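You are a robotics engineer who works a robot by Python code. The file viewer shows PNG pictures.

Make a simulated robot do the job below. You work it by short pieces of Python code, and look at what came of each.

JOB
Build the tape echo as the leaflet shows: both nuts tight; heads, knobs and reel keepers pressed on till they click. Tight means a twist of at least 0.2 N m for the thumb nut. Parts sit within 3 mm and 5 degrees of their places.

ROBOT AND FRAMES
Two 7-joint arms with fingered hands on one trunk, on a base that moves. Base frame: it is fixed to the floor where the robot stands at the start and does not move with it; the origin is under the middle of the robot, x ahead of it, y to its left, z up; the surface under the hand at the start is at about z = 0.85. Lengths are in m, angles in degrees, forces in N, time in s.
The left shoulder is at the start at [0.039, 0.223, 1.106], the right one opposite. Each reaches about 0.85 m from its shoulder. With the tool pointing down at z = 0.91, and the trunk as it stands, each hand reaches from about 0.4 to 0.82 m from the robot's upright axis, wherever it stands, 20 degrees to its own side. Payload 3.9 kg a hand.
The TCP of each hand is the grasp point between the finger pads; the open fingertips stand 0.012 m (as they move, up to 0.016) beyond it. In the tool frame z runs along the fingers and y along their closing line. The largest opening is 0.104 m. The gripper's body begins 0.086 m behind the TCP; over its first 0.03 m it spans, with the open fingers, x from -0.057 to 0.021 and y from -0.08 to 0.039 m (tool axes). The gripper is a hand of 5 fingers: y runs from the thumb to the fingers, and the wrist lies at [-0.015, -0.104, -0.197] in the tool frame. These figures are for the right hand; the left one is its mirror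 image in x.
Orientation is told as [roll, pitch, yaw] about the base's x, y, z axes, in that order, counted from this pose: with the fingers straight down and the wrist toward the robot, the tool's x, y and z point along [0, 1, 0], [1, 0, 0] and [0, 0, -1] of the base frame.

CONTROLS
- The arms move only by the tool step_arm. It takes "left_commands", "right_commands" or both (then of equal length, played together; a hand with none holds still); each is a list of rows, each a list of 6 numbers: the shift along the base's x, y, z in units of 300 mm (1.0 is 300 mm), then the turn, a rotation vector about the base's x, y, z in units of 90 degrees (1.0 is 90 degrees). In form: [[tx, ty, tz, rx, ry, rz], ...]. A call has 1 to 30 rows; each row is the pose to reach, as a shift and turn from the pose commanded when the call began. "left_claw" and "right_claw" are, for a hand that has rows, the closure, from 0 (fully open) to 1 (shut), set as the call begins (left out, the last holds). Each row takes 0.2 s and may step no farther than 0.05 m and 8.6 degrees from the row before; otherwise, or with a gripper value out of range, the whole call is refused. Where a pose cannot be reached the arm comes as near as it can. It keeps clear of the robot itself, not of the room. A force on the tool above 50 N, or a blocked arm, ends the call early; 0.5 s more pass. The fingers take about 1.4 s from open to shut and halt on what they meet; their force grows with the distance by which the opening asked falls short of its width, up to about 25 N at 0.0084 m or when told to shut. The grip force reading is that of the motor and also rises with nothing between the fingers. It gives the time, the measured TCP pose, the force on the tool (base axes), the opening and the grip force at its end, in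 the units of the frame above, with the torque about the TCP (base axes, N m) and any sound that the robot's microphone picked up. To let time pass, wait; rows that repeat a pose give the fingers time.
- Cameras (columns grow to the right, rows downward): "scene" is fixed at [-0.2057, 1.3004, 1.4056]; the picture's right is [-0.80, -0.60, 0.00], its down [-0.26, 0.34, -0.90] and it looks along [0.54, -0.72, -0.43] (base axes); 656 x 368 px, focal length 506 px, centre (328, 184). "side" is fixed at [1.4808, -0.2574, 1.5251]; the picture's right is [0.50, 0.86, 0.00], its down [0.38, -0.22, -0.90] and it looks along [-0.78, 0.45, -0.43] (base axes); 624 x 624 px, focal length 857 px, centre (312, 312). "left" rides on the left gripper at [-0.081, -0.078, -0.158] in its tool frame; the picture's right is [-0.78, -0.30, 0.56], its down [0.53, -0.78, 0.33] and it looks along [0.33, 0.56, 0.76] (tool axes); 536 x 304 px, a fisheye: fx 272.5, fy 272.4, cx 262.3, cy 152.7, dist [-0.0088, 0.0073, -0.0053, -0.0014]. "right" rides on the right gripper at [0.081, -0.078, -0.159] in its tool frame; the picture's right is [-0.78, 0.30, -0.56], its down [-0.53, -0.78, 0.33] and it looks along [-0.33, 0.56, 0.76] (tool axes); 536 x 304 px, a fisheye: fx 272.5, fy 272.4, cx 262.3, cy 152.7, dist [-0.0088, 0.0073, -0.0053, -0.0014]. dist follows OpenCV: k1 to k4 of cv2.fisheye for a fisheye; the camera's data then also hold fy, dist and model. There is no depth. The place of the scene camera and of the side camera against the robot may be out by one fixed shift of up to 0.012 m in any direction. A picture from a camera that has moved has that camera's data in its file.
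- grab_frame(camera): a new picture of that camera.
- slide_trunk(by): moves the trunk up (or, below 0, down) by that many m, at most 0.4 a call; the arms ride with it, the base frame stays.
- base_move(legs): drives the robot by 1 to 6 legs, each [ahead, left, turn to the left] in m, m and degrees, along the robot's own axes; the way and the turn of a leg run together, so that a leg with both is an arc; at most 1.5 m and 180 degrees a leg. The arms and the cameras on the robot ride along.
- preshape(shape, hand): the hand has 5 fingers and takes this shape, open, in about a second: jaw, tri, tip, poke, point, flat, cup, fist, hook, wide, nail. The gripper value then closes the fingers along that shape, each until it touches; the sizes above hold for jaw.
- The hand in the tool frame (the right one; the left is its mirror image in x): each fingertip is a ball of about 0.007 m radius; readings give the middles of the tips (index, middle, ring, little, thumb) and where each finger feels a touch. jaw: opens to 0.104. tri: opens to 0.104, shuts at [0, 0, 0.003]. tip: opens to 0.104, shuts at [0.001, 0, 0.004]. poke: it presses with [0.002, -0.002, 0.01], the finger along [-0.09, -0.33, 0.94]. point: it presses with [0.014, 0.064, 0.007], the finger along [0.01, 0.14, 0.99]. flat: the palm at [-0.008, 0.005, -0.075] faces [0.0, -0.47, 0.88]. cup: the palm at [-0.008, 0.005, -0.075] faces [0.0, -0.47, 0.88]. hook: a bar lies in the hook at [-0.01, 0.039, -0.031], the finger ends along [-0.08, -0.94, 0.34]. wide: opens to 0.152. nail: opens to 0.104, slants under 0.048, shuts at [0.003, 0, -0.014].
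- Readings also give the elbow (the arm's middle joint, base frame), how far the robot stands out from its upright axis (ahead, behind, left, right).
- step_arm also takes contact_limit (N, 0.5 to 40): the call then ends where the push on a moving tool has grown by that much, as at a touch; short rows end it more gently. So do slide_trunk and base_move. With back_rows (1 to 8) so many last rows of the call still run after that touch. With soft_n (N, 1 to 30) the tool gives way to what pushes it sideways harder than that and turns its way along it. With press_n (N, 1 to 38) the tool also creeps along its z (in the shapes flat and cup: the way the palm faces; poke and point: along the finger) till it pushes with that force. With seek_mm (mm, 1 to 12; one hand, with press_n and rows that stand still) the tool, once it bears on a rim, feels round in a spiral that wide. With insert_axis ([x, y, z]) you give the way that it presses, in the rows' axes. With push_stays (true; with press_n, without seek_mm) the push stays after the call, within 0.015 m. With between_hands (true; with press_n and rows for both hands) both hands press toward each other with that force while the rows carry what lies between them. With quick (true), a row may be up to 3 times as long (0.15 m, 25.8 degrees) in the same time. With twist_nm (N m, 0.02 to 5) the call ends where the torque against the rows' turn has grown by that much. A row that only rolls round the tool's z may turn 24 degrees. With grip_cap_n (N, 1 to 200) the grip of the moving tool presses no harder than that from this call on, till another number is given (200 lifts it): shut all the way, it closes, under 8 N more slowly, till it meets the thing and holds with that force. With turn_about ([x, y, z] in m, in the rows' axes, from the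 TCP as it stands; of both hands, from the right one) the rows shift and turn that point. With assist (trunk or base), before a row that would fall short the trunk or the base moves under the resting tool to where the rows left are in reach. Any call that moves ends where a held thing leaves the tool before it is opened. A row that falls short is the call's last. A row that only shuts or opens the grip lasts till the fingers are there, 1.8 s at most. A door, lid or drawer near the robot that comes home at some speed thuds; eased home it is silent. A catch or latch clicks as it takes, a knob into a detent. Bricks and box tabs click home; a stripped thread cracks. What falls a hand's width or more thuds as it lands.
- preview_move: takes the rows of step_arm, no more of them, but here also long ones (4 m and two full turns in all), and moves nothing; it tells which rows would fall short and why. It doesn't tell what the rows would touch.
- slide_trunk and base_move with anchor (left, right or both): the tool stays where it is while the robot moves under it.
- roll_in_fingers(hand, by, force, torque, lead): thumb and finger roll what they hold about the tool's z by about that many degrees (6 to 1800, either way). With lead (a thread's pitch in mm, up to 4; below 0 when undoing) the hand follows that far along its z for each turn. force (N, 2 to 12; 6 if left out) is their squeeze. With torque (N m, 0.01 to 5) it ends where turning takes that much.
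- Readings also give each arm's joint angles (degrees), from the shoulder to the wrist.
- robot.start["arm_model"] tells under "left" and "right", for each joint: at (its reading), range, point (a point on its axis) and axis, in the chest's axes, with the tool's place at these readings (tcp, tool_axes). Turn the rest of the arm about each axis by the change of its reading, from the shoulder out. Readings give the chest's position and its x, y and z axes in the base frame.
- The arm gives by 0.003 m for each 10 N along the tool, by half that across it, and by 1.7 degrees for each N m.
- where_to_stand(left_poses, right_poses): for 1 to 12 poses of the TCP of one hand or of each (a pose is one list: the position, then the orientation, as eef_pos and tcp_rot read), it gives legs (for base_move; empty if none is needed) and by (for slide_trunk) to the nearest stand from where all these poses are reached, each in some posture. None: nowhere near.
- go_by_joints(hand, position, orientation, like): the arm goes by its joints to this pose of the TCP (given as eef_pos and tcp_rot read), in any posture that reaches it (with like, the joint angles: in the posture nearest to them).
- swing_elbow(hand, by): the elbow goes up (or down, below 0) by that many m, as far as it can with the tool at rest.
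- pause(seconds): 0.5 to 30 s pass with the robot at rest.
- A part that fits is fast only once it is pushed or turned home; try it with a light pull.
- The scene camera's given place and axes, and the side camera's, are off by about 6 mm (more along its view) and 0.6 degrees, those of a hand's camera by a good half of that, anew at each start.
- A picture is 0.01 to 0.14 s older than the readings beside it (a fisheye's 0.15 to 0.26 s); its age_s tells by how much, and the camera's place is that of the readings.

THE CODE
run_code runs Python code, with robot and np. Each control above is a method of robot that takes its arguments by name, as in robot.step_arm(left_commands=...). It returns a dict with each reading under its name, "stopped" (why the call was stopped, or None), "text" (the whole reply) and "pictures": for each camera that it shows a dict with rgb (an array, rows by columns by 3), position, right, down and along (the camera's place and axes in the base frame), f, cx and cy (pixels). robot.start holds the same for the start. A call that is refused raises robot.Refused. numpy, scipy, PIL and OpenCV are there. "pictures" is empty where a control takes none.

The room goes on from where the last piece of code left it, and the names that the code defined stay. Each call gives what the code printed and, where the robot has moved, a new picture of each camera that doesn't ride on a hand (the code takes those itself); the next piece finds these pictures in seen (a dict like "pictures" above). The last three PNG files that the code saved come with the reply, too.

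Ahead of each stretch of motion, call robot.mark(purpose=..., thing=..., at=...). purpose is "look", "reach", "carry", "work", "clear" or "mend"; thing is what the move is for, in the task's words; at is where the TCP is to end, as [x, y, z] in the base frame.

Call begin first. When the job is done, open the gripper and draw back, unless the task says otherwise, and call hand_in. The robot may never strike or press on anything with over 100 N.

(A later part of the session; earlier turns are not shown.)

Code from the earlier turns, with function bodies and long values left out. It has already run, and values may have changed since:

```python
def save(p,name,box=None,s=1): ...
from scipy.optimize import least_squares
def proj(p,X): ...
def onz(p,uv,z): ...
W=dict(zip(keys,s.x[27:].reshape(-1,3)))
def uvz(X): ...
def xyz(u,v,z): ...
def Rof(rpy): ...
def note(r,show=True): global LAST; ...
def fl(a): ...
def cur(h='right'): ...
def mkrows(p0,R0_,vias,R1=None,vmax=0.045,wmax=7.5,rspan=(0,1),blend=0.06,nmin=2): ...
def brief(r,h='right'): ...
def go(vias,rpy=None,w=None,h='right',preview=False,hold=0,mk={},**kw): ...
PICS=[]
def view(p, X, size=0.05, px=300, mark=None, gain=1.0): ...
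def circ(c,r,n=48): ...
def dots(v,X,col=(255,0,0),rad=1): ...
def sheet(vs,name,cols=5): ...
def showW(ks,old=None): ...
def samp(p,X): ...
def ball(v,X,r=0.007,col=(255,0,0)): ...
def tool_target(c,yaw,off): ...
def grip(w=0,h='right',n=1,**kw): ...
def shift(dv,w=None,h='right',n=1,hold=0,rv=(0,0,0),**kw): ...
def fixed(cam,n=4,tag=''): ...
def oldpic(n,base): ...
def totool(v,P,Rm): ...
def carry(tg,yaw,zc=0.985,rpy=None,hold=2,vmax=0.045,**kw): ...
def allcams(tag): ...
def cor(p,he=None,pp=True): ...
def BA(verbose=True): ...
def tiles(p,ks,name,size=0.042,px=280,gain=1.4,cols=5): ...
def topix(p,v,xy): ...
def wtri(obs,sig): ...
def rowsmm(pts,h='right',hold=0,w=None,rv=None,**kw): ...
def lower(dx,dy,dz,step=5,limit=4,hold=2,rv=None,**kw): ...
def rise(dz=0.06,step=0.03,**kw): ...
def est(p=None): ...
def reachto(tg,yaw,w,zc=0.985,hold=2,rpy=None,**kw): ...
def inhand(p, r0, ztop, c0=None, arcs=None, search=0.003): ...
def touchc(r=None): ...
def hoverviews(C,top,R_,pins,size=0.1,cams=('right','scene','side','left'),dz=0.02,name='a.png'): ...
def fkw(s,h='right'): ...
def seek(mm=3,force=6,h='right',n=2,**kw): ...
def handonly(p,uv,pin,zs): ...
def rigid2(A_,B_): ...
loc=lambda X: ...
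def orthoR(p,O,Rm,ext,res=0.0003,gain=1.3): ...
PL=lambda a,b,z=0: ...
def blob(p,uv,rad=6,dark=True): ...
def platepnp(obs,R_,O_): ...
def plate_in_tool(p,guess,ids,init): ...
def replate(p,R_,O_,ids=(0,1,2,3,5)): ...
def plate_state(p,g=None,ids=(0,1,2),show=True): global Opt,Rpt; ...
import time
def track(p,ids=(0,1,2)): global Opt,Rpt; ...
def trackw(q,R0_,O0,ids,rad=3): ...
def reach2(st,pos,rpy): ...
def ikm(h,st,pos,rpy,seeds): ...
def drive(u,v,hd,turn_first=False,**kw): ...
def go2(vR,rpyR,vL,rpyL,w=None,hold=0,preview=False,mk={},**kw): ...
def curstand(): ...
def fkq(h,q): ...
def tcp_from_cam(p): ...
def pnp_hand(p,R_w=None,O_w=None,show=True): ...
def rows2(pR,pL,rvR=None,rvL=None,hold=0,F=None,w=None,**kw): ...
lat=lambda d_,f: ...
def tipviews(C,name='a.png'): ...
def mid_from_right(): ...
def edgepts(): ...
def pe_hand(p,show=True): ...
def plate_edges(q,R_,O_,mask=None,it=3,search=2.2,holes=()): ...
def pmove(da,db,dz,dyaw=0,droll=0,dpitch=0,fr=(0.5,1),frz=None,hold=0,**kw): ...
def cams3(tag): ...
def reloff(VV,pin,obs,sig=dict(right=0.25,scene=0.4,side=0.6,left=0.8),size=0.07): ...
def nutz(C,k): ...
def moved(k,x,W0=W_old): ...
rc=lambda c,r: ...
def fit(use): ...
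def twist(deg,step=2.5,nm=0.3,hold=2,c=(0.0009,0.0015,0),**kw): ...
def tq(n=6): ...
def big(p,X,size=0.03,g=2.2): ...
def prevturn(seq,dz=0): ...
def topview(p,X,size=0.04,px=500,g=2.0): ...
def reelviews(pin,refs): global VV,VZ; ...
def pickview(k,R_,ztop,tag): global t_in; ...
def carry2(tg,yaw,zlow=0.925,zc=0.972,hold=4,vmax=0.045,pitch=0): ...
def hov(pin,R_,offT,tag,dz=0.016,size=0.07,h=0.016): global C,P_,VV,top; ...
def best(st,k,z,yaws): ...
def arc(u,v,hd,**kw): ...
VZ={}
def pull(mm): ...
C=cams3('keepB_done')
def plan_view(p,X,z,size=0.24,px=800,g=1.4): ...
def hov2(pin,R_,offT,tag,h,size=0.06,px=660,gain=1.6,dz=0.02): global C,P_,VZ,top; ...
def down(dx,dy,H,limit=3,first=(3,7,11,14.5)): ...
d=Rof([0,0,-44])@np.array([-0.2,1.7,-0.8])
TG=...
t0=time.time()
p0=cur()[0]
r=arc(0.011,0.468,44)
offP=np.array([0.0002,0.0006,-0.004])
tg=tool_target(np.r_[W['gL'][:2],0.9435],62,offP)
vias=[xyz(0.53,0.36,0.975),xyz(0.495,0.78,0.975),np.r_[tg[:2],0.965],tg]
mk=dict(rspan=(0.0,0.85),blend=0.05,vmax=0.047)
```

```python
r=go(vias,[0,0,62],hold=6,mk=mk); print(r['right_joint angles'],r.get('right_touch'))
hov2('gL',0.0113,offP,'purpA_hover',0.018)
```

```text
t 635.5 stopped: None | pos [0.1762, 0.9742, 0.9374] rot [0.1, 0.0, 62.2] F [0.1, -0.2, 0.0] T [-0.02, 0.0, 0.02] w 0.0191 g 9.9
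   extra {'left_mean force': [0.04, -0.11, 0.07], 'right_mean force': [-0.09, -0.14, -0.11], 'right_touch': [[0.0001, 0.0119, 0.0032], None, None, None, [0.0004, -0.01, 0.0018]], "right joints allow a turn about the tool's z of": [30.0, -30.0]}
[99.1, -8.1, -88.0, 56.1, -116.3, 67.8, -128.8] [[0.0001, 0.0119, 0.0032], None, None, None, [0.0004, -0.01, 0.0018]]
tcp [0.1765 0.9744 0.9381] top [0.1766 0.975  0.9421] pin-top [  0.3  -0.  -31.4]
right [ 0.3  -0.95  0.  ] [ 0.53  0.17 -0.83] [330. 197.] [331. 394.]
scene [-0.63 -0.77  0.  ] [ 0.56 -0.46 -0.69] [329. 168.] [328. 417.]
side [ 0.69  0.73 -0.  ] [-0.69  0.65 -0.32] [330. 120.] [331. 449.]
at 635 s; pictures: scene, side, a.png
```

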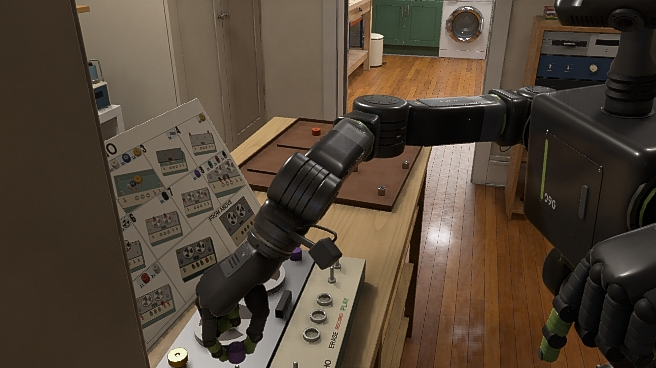

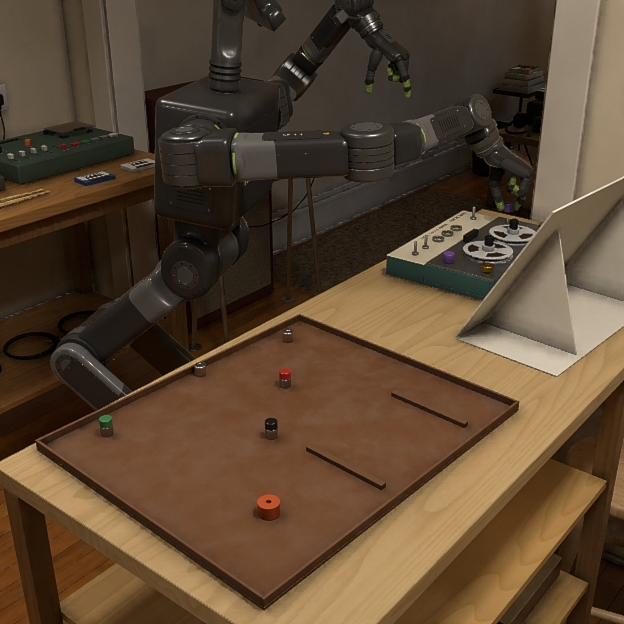

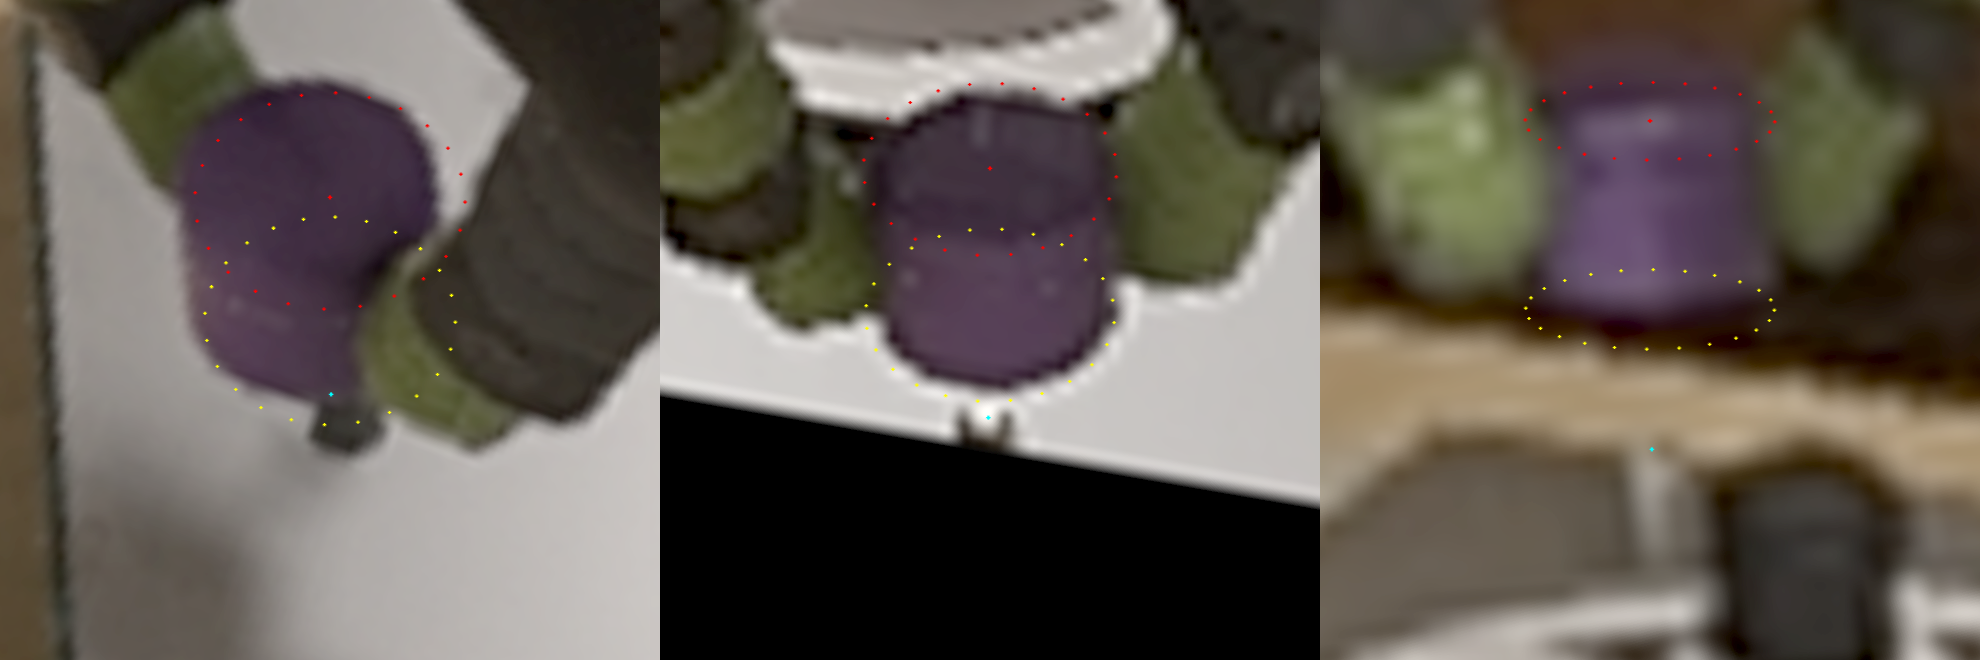

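```python
r=down(2.8,-1.8,25.0,first=(3,6.5,10,13))
print(r.get('right_touch'))
hov2('gL',0.0113,offP,'purpA_low',0.018,dz=0.01)
```

```text
t 637.5 stopped: stopped in row 8 (right hand): the force on the tool changed by as much as was asked; the commanded pose now lies on the row's line, as far along as the tool got | pos [0.181, 0.9732, 0.9221] rot [0.1, -0.1, 62.2] F [0.4, -0.9, 2.0] T [0.03, -0.02, 0.02] w 0.019 g 9.8
   extra {'right_touch': [[0.0011, 0.0121, 0.0021], None, None, None, [0.0002, -0.0101, 0.0021]], "right joints allow a turn about the tool's z of": [40.0, -30.0], 'stopped in row 8 (right hand)': "the force on the tool changed by as much as was asked; the commanded pose now lies on the row's line, as far along as the tool got"}
   moved [  4.8  -1.  -15.3]
[[0.0011, 0.0121, 0.0021], None, None, None, [0.0002, -0.0101, 0.0021]]
tcp [0.1807 0.9718 0.9218] top [0.1808 0.9724 0.9258] pin-top [ -4.    2.5 -15.1]
right [ 0.31 -0.95  0.  ] [ 0.55  0.18 -0.81] [330. 263.] [290. 388.]
scene [-0.63 -0.77  0.  ] [ 0.56 -0.46 -0.7 ] [330. 250.] [336. 406.]
side [ 0.69  0.72 -0.  ] [-0.69  0.65 -0.32] [329. 225.] [320. 366.]
at 638 s; pictures: scene, side, a.png
```

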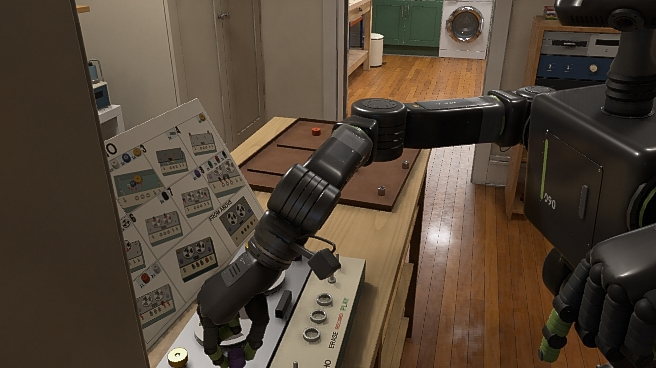

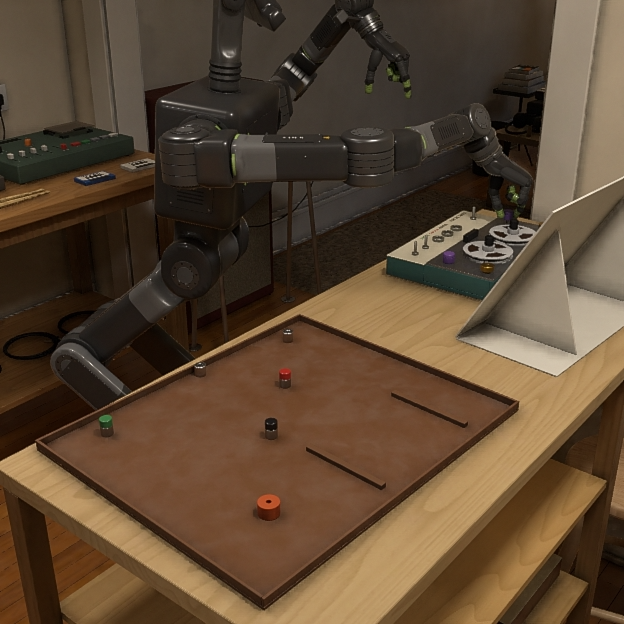

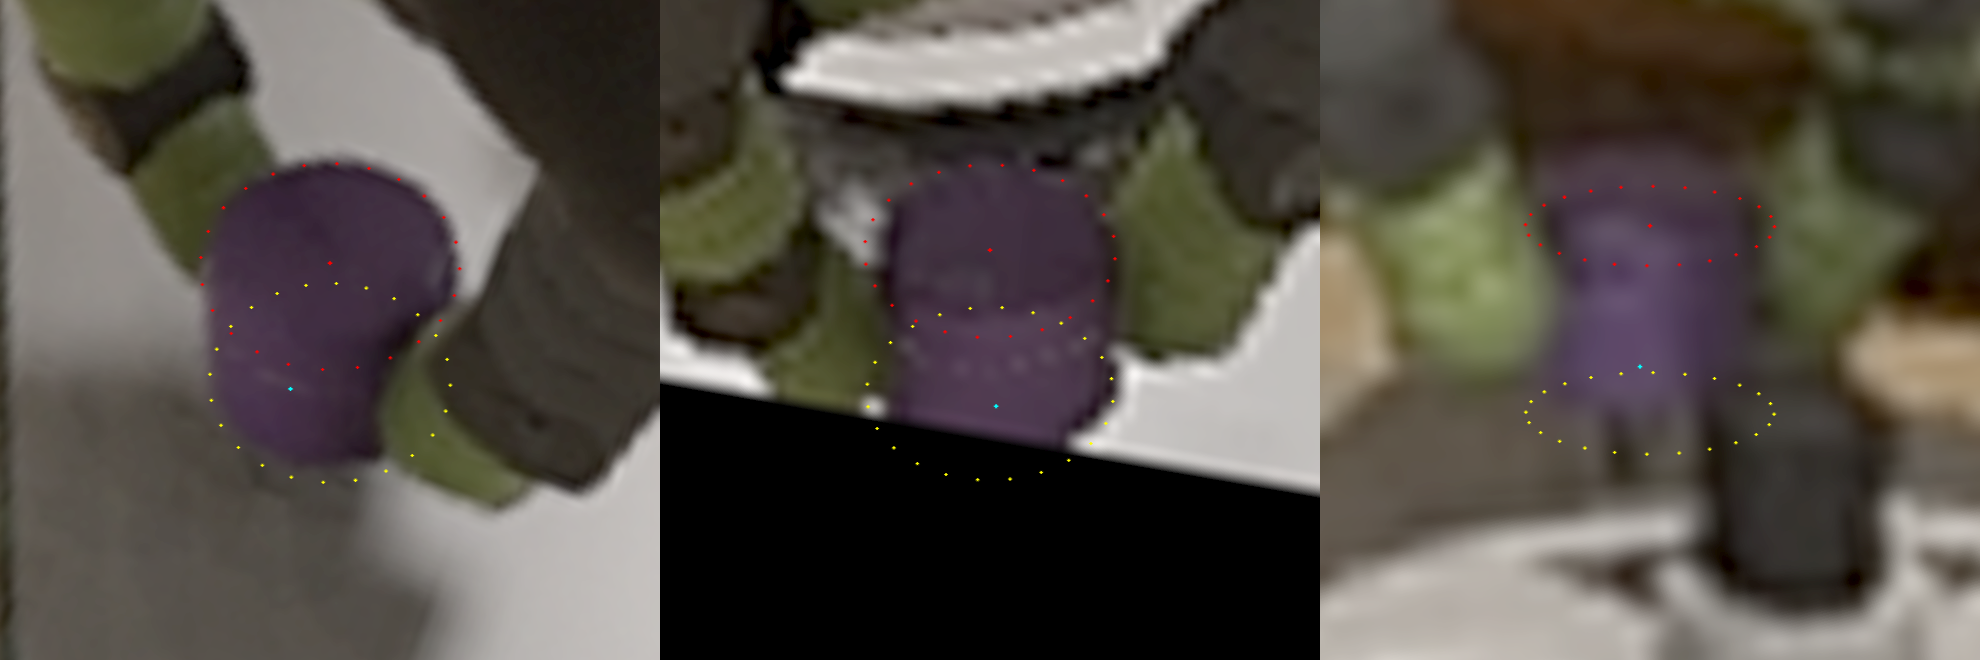

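```python
W['nutL']=np.r_[W['tL'][:2],0.9137]; W['nutR']=np.r_[W['tR'][:2],0.9137]; W['kpL']=np.r_[W['spL'][:2],0.9378]; W['kpR']=np.r_[W['spR'][:2],0.9378]; W['gdR']=np.r_[W['gR'][:2],0.9172]
ph=[p for p in PICS if p['tag']=='purpA_hover'][-1]; pl=C['right']
ks=['kL','kLc','nutL','kpL','sK']
vs=tiles(ph,ks,None,size=0.042,px=336)+tiles(pl,ks,None,size=0.042,px=336)
sheet(vs,'a.png',5); VT=vs
save(pl,'b.png',s=2.5)
print(tcp_from_cam(ph)[0],tcp_from_cam(pl)[0])
```

```text
[0.1767761  0.97453989 0.93887196] [0.18046874 0.9704477  0.92157863]
at 638 s; pictures: a.png, b.png
```

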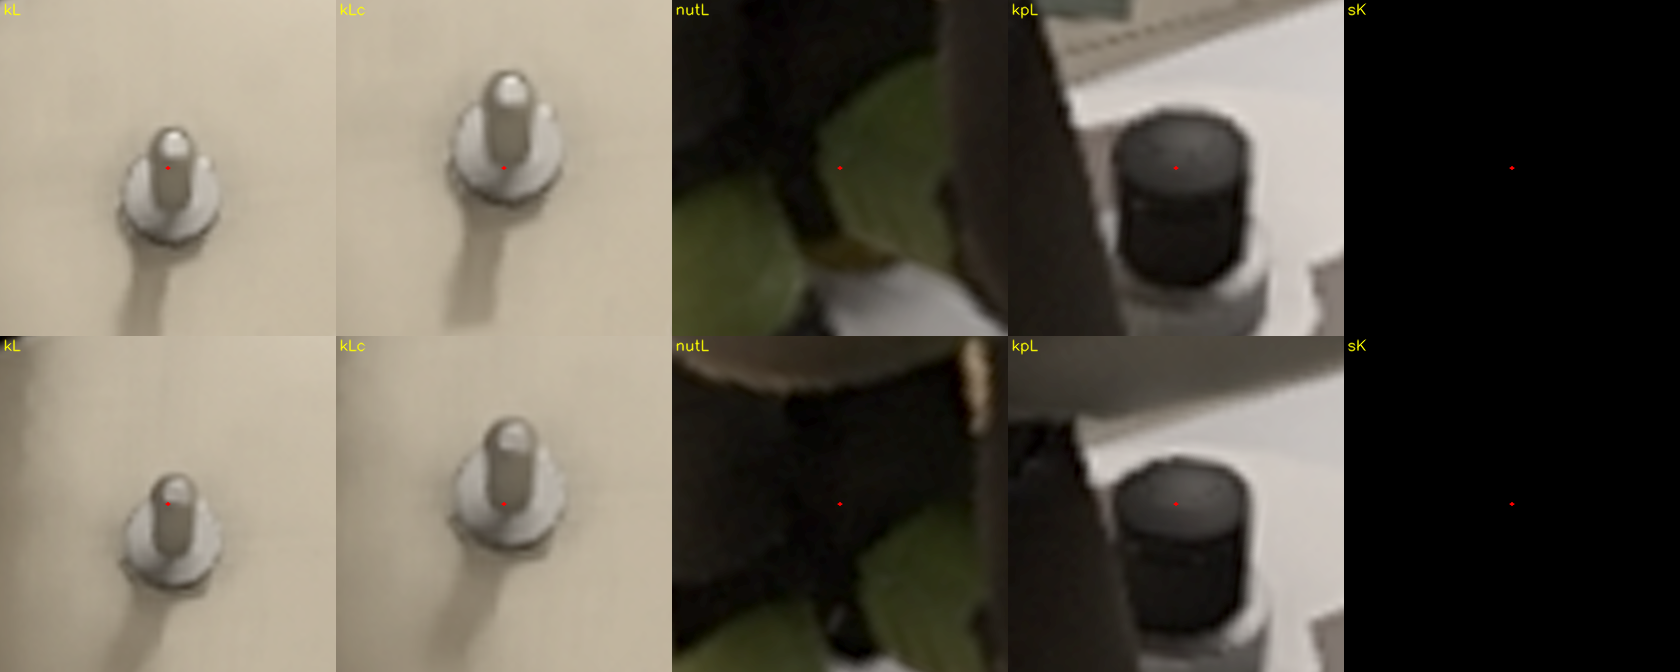

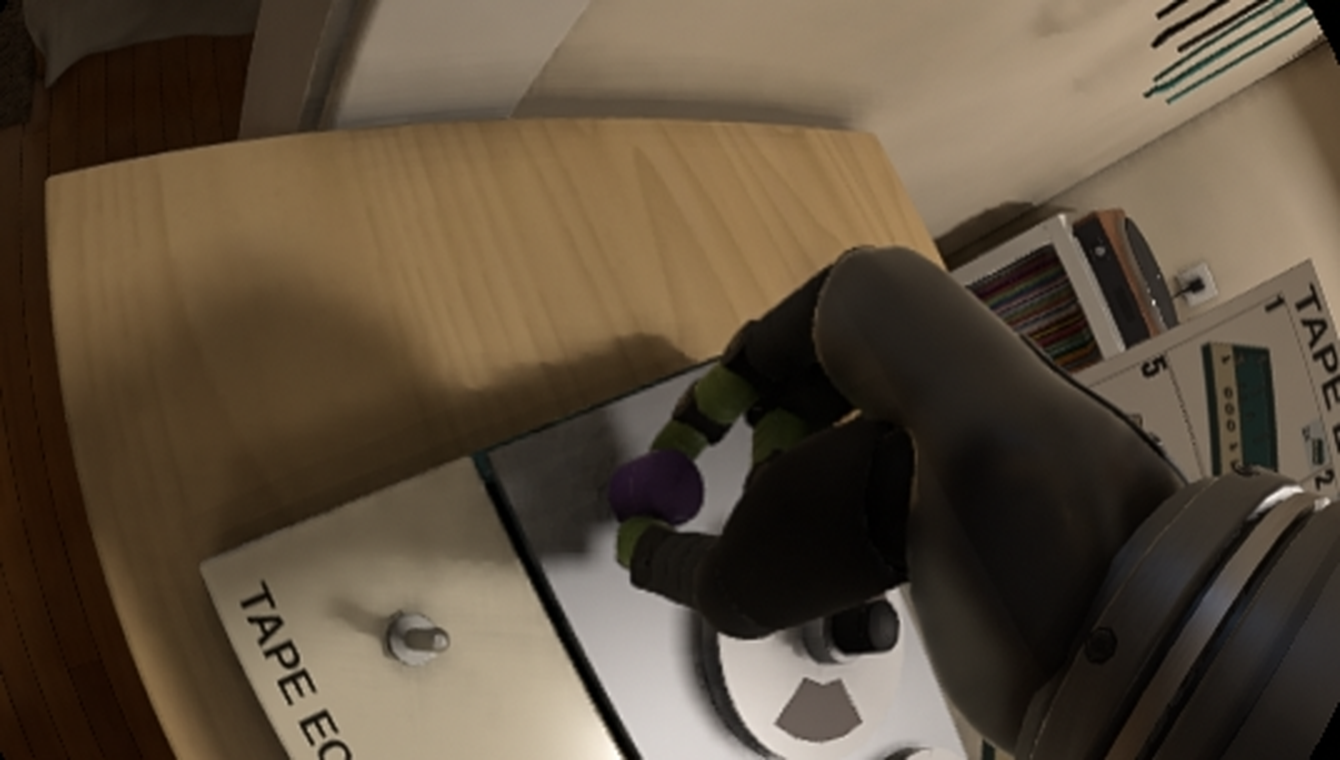

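```python
def solve_d(obs,sz=1.0):
    # obs: (view, pixel, point, sigma_mm); returns the apparent shift of the case in this picture (mm)
    def f(d):
        e=[(proj(v,X+d/1000)-np.array(uv))/v['f']*np.linalg.norm(X-v['position'])*1000/s for v,uv,X,s in obs]
        return np.r_[np.concatenate(e),d[2]/sz]
    o=least_squares(f,[0.,0,0]); return o.x,np.round(o.fun,1)
dh=solve_d([(VT[0],(173,148),W['kL'],.4),(VT[1],(170,151),W['kLc'],.4),(VT[3],(174,153),W['kpL'],.4)])
dl=solve_d([(VT[5],(174,159),W['kL'],.4),(VT[6],(174,159),W['kLc'],.4),(VT[8],(173,163),W['kpL'],.4)])
print(dh,dl)
vh=view(cor(ph),np.array([0.1766,0.975,0.9421])-[0,0,0.02],0.06,660)
pin_h=onz(vh,(346,425),0.899+dh[0][2]/1000)-dh[0]/1000; print('pin by hover pic',np.round(pin_h,4),W['gL'])
for zt in (0.928,0.929):
    g=onz(VZ['right'],(331,262),zt+dl[0][2]/1000)-dl[0]/1000; print(zt,np.round(g,4),np.round((pin_h-g)*1000,1),np.round((W['gL']-g)*1000,1))
```

```text
(array([ 2.181026  , -0.84325811,  0.3586642 ]), array([-0.3,  0.4,  0.7, -0.6, -0.4,  0.2,  0.4])) (array([ 1.10170306, -0.81862663, -0.13963924]), array([-0.1,  0. , -0.1,  0. ,  0.1, -0.1, -0.1]))
pin by hover pic [0.1784 0.9754 0.899 ] [0.17686554 0.97496649 0.91072416]
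0.928 [0.1784 0.9727 0.928 ] [  0.1   2.7 -29. ] [ -1.5   2.3 -17.3]
0.929 [0.1776 0.9724 0.929 ] [  0.8   2.9 -30. ] [ -0.8   2.5 -18.3]
at 638 s; pictures: none, as the robot has not moved
```

```python
dx,dy=-0.8,1.7
r=rowsmm([[dx/2,dy/2,1.0],[dx,dy,1.0],[dx,dy,0],[dx,dy,-2],[dx,dy,-4.5],[dx,dy,-7],[dx,dy,-9.8]],hold=2,contact_limit=3)
print(r.get('right_touch'))
hov2('gL',0.0113,offP,'purpA_low2',0.018,dz=0.01)
```

```text
t 639.5 stopped: None | pos [0.1783, 0.973, 0.912] rot [0.0, -0.1, 62.1] F [-1.0, 0.8, 2.8] T [0.01, 0.01, 0.01] w 0.0191 g 10.2
   extra {'left_mean force': [-0.12, 0.34, 0.39], 'right_mean force': [-0.96, 1.71, 2.19], 'right_touch': [[0.001, 0.0118, 0.003], None, None, None, [-0.0003, -0.01, 0.0017]], "right joints allow a turn about the tool's z of": [30.0, -30.0]}
   moved [ -2.7  -0.2 -10.1]
[[0.001, 0.0118, 0.003], None, None, None, [-0.0003, -0.01, 0.0017]]
tcp [0.1785 0.9725 0.9118] top [0.1786 0.9731 0.9158] pin-top [-1.8  1.8 -5.1]
right [ 0.3  -0.95  0.  ] [ 0.55  0.18 -0.81] [330. 263.] [304. 308.]
scene [-0.63 -0.77  0.  ] [ 0.55 -0.45 -0.7 ] [330. 251.] [326. 310.]
side [ 0.69  0.73 -0.  ] [-0.68  0.65 -0.33] [329. 225.] [331. 269.]
at 640 s; pictures: scene, side, a.png
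```

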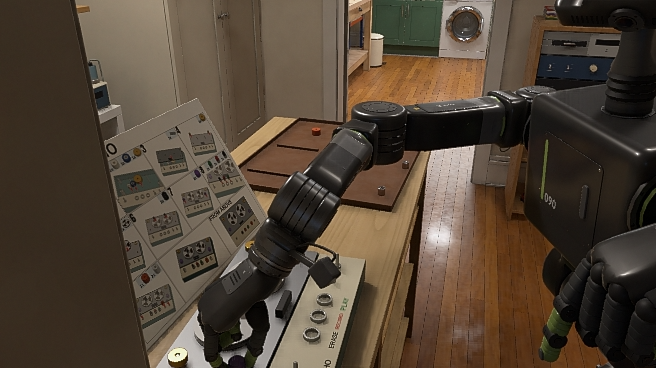

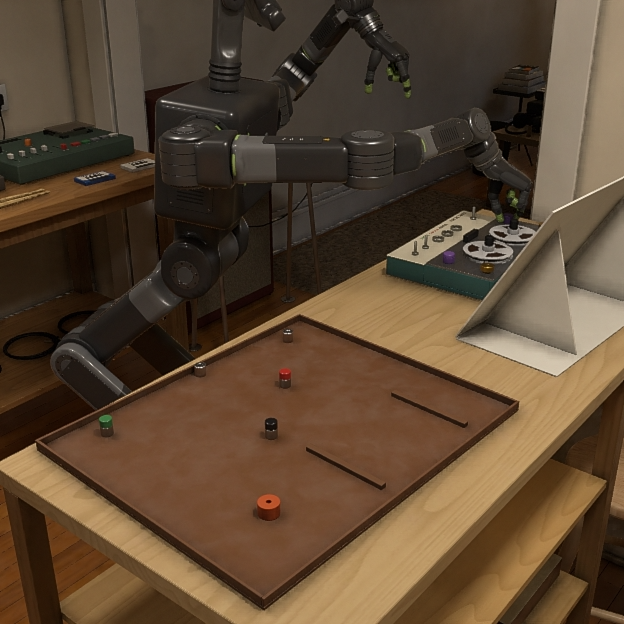

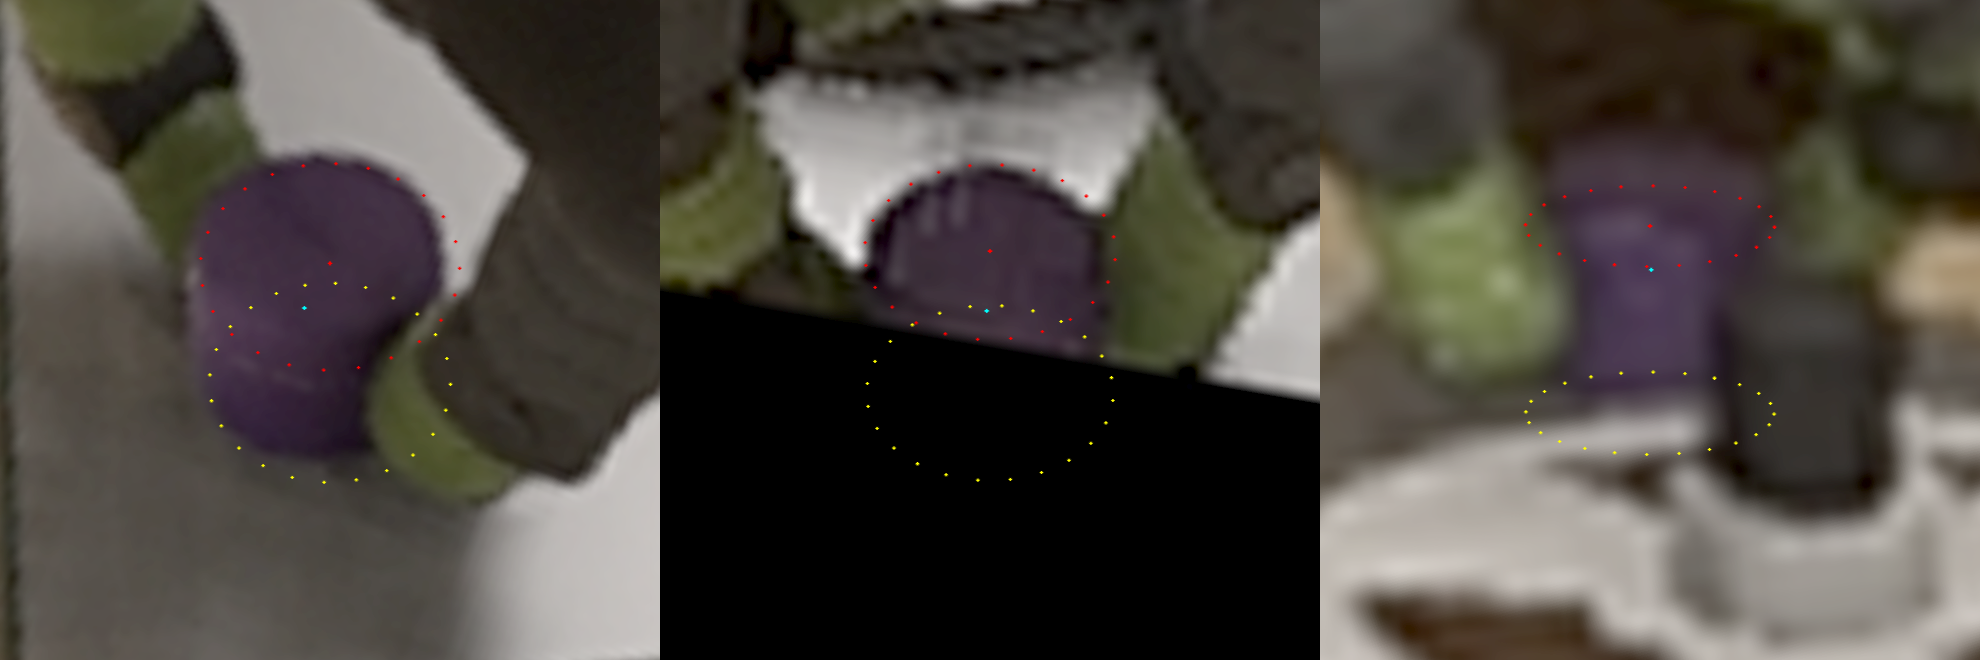

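```python
robot.mark(purpose='work',thing='second purple guide',at=fl(cur()[0]))
r=rowsmm([[-0.4,0.6,0]],hold=4,press_n=9); print(r.get('right_touch'))
if r.get('heard'):
    r=pull(0.62*(r['right_ft_force'][2]+3))
```

```text
t 640.7 stopped: None | pos [0.1782, 0.9733, 0.9116] rot [0.1, -0.3, 62.0] F [0.9, 0.6, 9.9] T [-0.01, 0.05, 0.0] w 0.0198 g 9.9
   extra {'left_mean force': [0.18, 0.19, -0.25], 'right_mean force': [0.18, 1.09, 7.37], 'right_touch': [[0.0019, 0.0134, 0.0062], None, None, None, [0.0022, -0.0129, 0.0062]], "right joints allow a turn about the tool's z of": [30.0, -30.0], 'heard': 'snap'}
   moved [-0.1  0.3 -0.4]
[[0.0019, 0.0134, 0.0062], None, None, None, [0.0022, -0.0129, 0.0062]]
t 641.9 stopped: None | pos [0.1794, 0.9735, 0.912] rot [0.1, 0.0, 62.2] F [-0.3, 0.0, -6.6] T [0.01, 0.04, 0.0] w 0.0196 g 10.2
   extra {'left_mean force': [0.07, -0.2, 0.2], 'right_mean force': [-0.37, 0.96, -5.49], 'right_touch': [[0.0007, 0.012, 0.003], None, None, None, [0.0016, -0.0098, 0.0008]], "right joints allow a turn about the tool's z of": [30.0, -30.0]}
   moved [1.2 0.2 0.4]
[[0.0007, 0.012, 0.003], None, None, None, [0.0016, -0.0098, 0.0008]]
at 642 s; pictures: scene, side
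```

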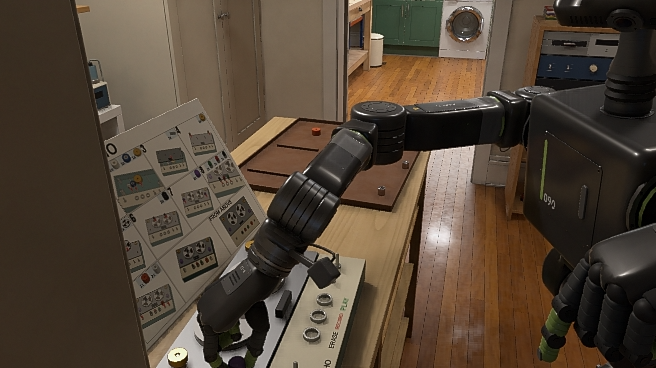

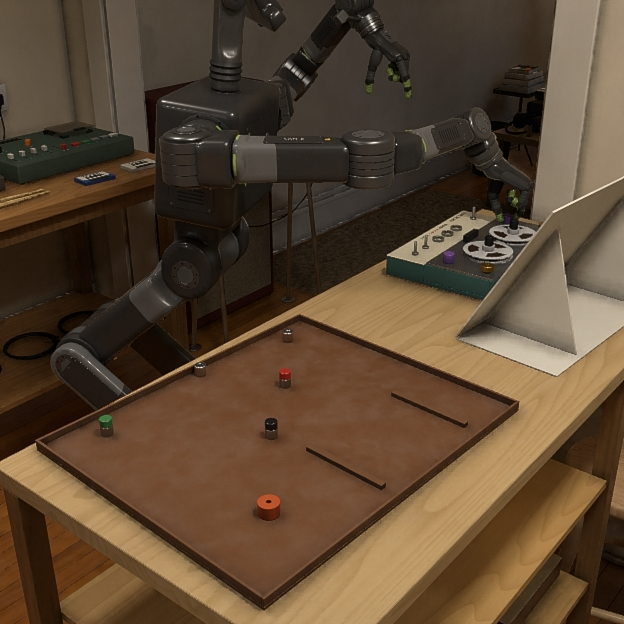

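```python
p=cur()[0]
robot.mark(purpose='clear',thing='second purple guide',at=fl(p+[0,0,0.062]))
r=rowsmm([[0,0,-2.5],[0,0,-2.5],[0,0,0],[0,0,10],[0,0,35],[0,0,62]],w=0.034)
C=cams3('purpA_done')
save(C['right'],'b.png',s=2.2)
tg=tool_target(np.r_[W['black'][:2],0.8772],-15,[0.0,0.001,0])
robot.mark(purpose='reach',thing='black head',at=fl(tg))
r=note(robot.preshape(shape='tri',hand='right')); brief(r)
viasP=[xyz(0.50,0.55,0.975),np.r_[tg[:2],0.94],tg]
r=go(viasP,[0,0,-15],w=0.034,hold=5,mk=dict(rspan=(0.03,0.85),blend=0.05)); print(r['right_joint angles'],r.get('right_touch'))
t=pickview('black',0.0088,0.880,'black_around')
```

```text
t 643.5 stopped: None | pos [0.1813, 0.9735, 0.9769] rot [0.1, 0.0, 62.2] F [-0.3, -0.5, -0.2] T [-0.01, 0.0, -0.02] w 0.0362 g 0.0
   extra {"right joints allow a turn about the tool's z of": [30.0, -30.0]}
   moved [ 1.9  0.  64.9]
t 644.4 stopped: None | pos [0.1816, 0.9735, 0.9765] rot [-0.1, 0.0, 62.0] F [-0.4, 0.2, -0.6] T [-0.03, 0.0, -0.03] w 0.0965 g 0.0
t 651.3 stopped: None | pos [0.5823, 0.1893, 0.8782] rot [0.0, 0.0, -14.8] F [0.2, 0.5, -0.8] T [-0.01, 0.01, -0.03] w 0.034 g 0.1
   extra {'left_mean force': [-0.04, -0.14, -0.03], 'right_mean force': [0.02, 0.22, -0.09], "right joints allow a turn about the tool's z of": [130.0, -30.0]}
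[101.1, 102.5, -99.0, 94.8, -122.8, 64.5, -120.4] None
top centre [0.5849 0.1892 0.88  ] r 8.48 e 0.04 in tool [-0.1  3.4 -4. ]
est [0.582  0.1897 0.8771]
at 651 s; pictures: scene, side, b.png, a.png
```

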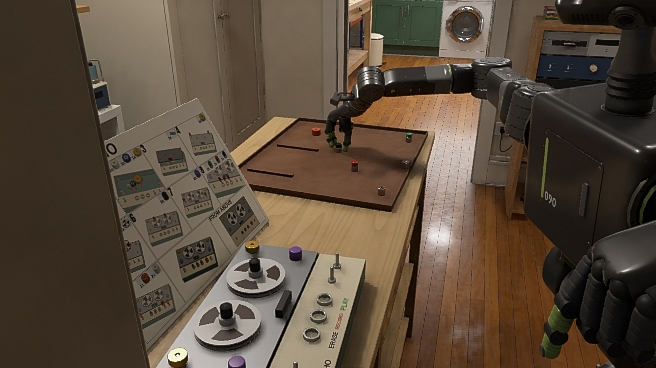

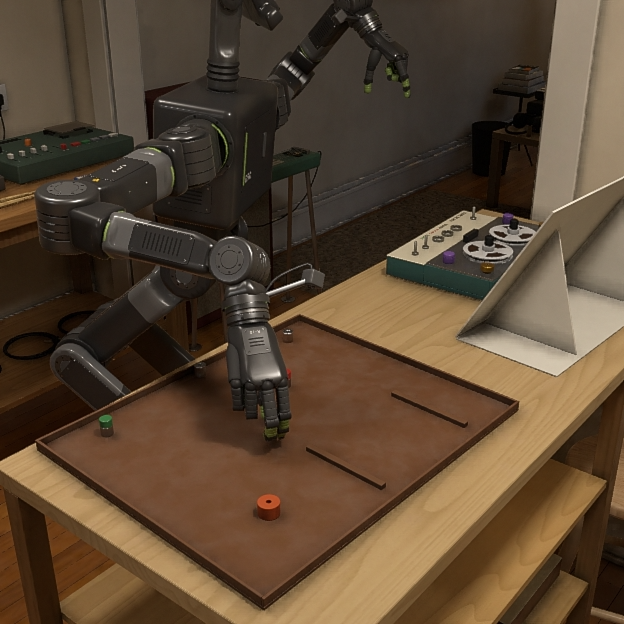

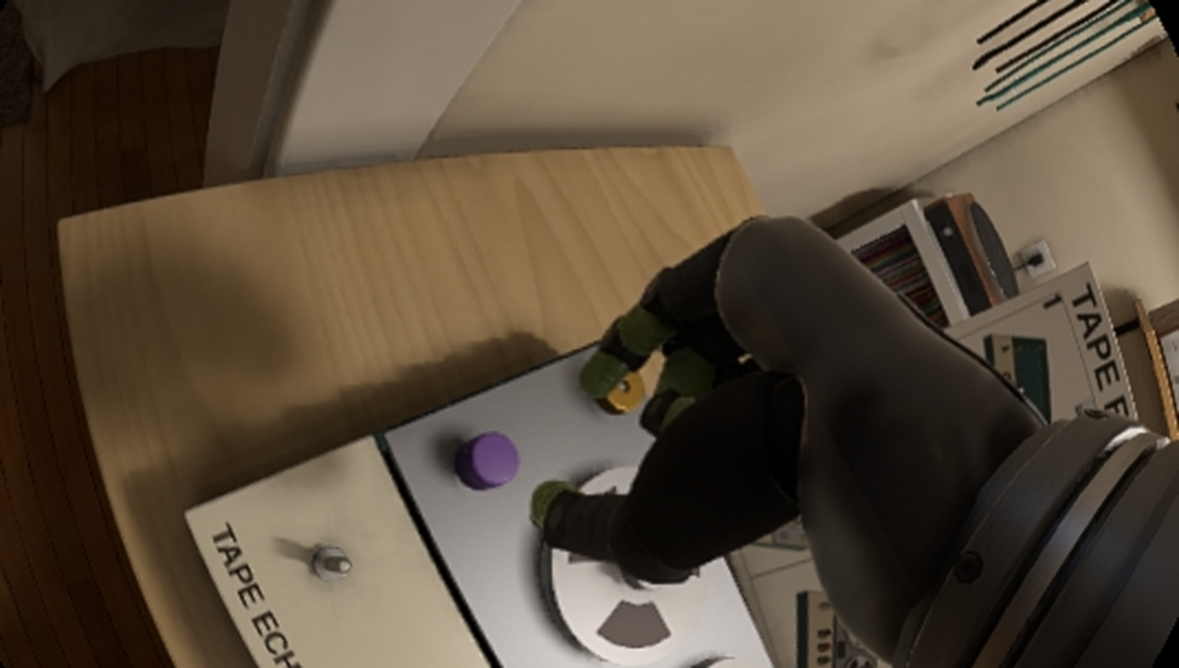

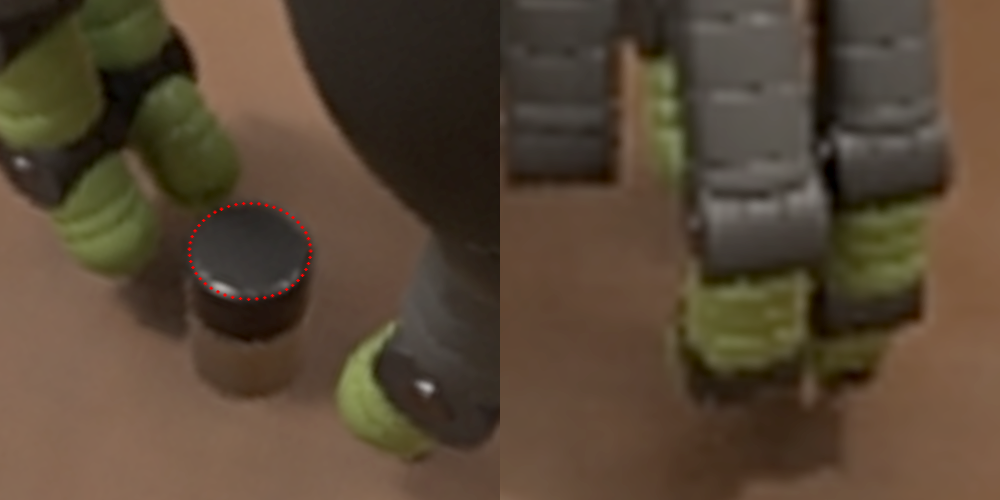

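```python
d=Rof([0,0,-15])@np.array([0,2.6,-0.3])
r=rowsmm([d],hold=6,w=0,grip_cap_n=11); print(r['right_fingertips'],r.get('right_touch'),touchc(r))
t=pickview('black',0.0085,0.880,'black_grip')
p=PICS[-1]; vs=[]
for q in (cor(p),cor(fixed('scene'))):
    v=view(q,W['black']-[0,0,0.012],0.06,600,gain=1.5); dots(v,circ(W['black'],0.009,24)); dots(v,circ(W['black']-[0,0,0.026],0.009,24),(255,255,0)); vs.append(v)
sheet(vs,'b.png',2)
```

```text
t 653.1 stopped: None | pos [0.5839, 0.1895, 0.8776] rot [0.0, 0.0, -14.8] F [0.0, 0.1, -0.8] T [0.03, 0.0, 0.04] w 0.0106 g 9.3
   extra {'left_mean force': [-0.08, 0.1, -0.29], 'right_mean force': [-0.12, -0.09, 0.05], 'right_touch': [[0.0054, 0.0069, 0.0032], [-0.0064, 0.0063, 0.0039], None, None, [-0.0009, -0.009, 0.003]], "right joints allow a turn about the tool's z of": [130.0, -30.0]}
   moved [ 1.6  0.2 -0.6]
[[0.0087, 0.0112, 0.0034], [-0.0087, 0.0096, 0.0044], [-0.0251, -0.0069, -0.0609], [-0.0361, -0.0059, -0.0663], [-0.0004, -0.0137, 0.0028]] [[0.0054, 0.0069, 0.0032], [-0.0064, 0.0063, 0.0039], None, None, [-0.0009, -0.009, 0.003]] [-0.2 -0.1  8.9  3.4]
top centre [0.5846 0.1871 0.88  ] r 8.78 e 0.10 in tool [-1.2  1.1 -3.5]
est [0.5838 0.189  0.877 ]
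at 653 s; pictures: scene, side, a.png, b.png
```

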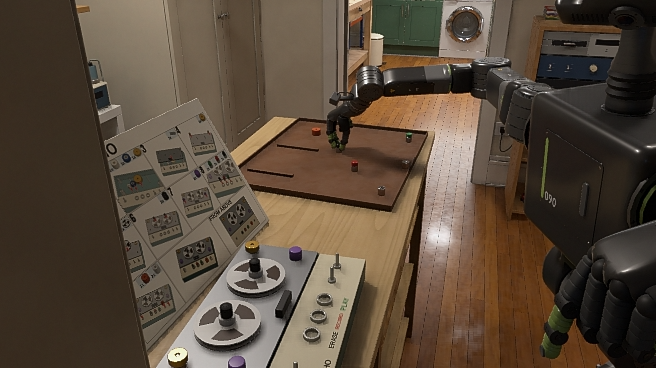

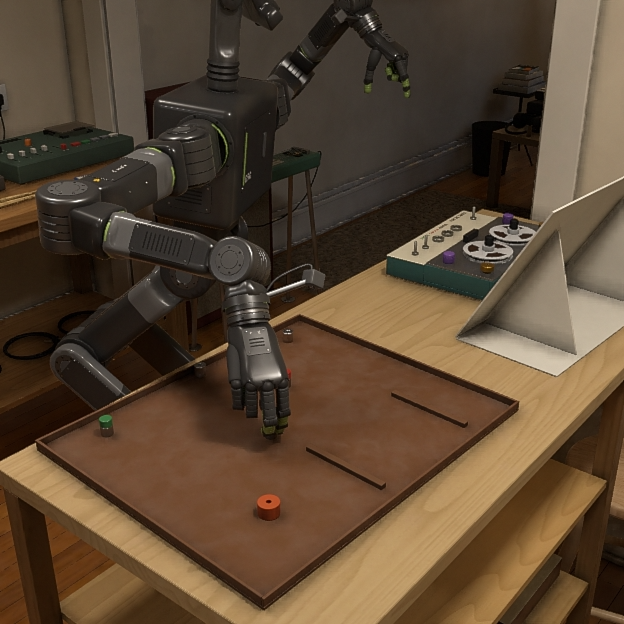

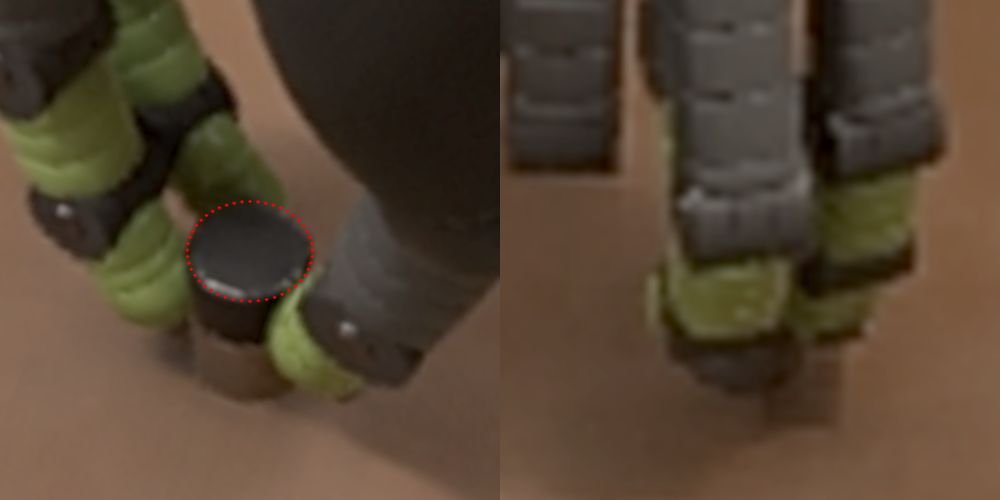

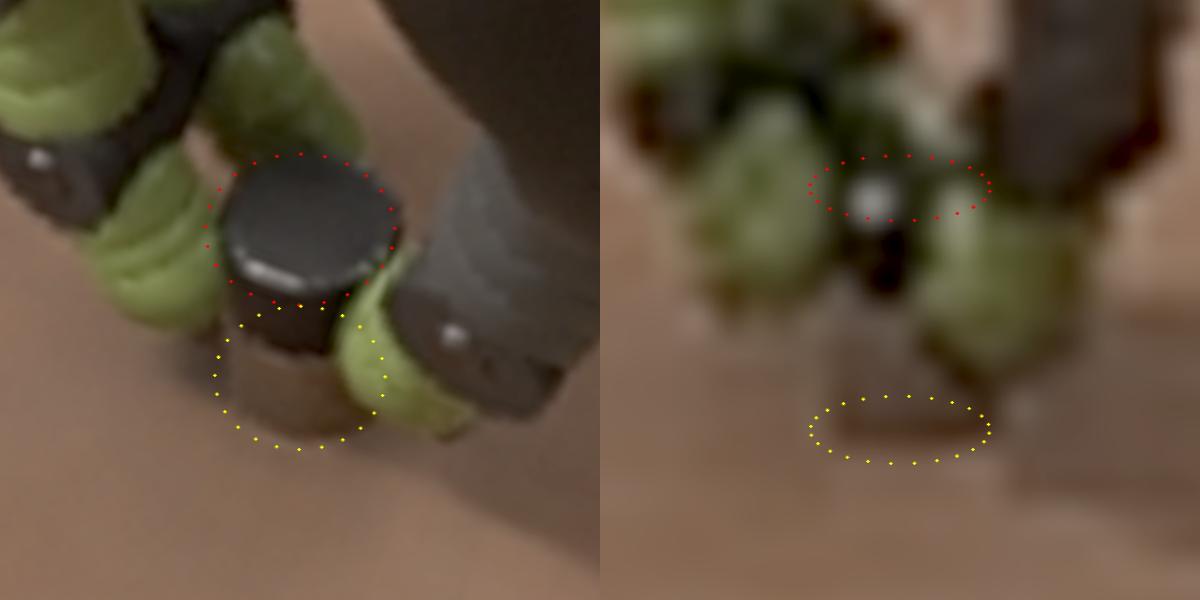

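```python
offH=np.array([-0.0005,0.0006,-0.0035])
def carry3(tg,yaw,zlow=0.93,zc=0.965,hold=6,vmax=0.047,um=0.48):
    p0=cur()[0]; b=uvz(tg)
    vias=[np.r_[p0[:2],zlow],xyz(um,0.48,zc),np.r_[tg[:2],zc],np.asarray(tg,float)]
    mk=dict(rspan=(0.08,0.85),blend=0.05,vmax=vmax)
    n=len(mkrows(p0,cur()[1],vias,Rof([0,0,yaw]),**mk)); print(n,'rows')
    r=go(vias,[0,0,yaw],hold=min(hold,30-n),mk=mk); print(r['right_joint angles'],r.get('right_touch'),touchc(r)); return r
tg=tool_target(np.r_[W['sK'][:2],0.9375],45,offH)
robot.mark(purpose='carry',thing='black head',at=fl(np.r_[tg[:2],0.917]))
r=carry3(tg,45)
hov2('sK',0.009,offH,'black_hover',0.026,dz=0.022)
for v in VZ.values(): dots(v,circ(W['sK'],0.0125,24),(0,255,255))
sheet(list(VZ.values()),'a.png',3)
```

```text
22 rows
t 659.6 stopped: None | pos [0.142, 0.8607, 0.9349] rot [0.3, 0.1, 45.0] F [-0.3, -0.4, 0.1] T [0.02, -0.01, -0.01] w 0.0099 g 10.7
   extra {'left_mean force': [0.12, 0.0, 0.06], 'right_mean force': [0.18, 0.3, -0.19], 'right_touch': [[0.0065, 0.0067, 0.0051], [-0.0057, 0.0073, 0.0036], None, None, [-0.0011, -0.0093, 0.0031]], "right joints allow a turn about the tool's z of": [80.0, -60.0]}
[102.3, 3.5, -90.8, 91.7, -120.7, 87.6, -91.5] [[0.0065, 0.0067, 0.0051], [-0.0057, 0.0073, 0.0036], None, None, [-0.0011, -0.0093, 0.0031]] [ 0.1 -0.   9.3  3.9]
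tcp [0.1419 0.86   0.9349] top [0.1426 0.86   0.9384] pin-top [  1.2   1.8 -36.9]
right [ 0. -1.  0.] [ 0.55  0.   -0.83] [330. 184.] [311. 404.]
scene [-0.77 -0.63  0.  ] [ 0.48 -0.58 -0.66] [329. 144.] [307. 456.]
side [ 0.64  0.77 -0.  ] [-0.72  0.61 -0.33] [329. 100.] [353. 483.]
at 660 s; pictures: scene, side, a.png
```

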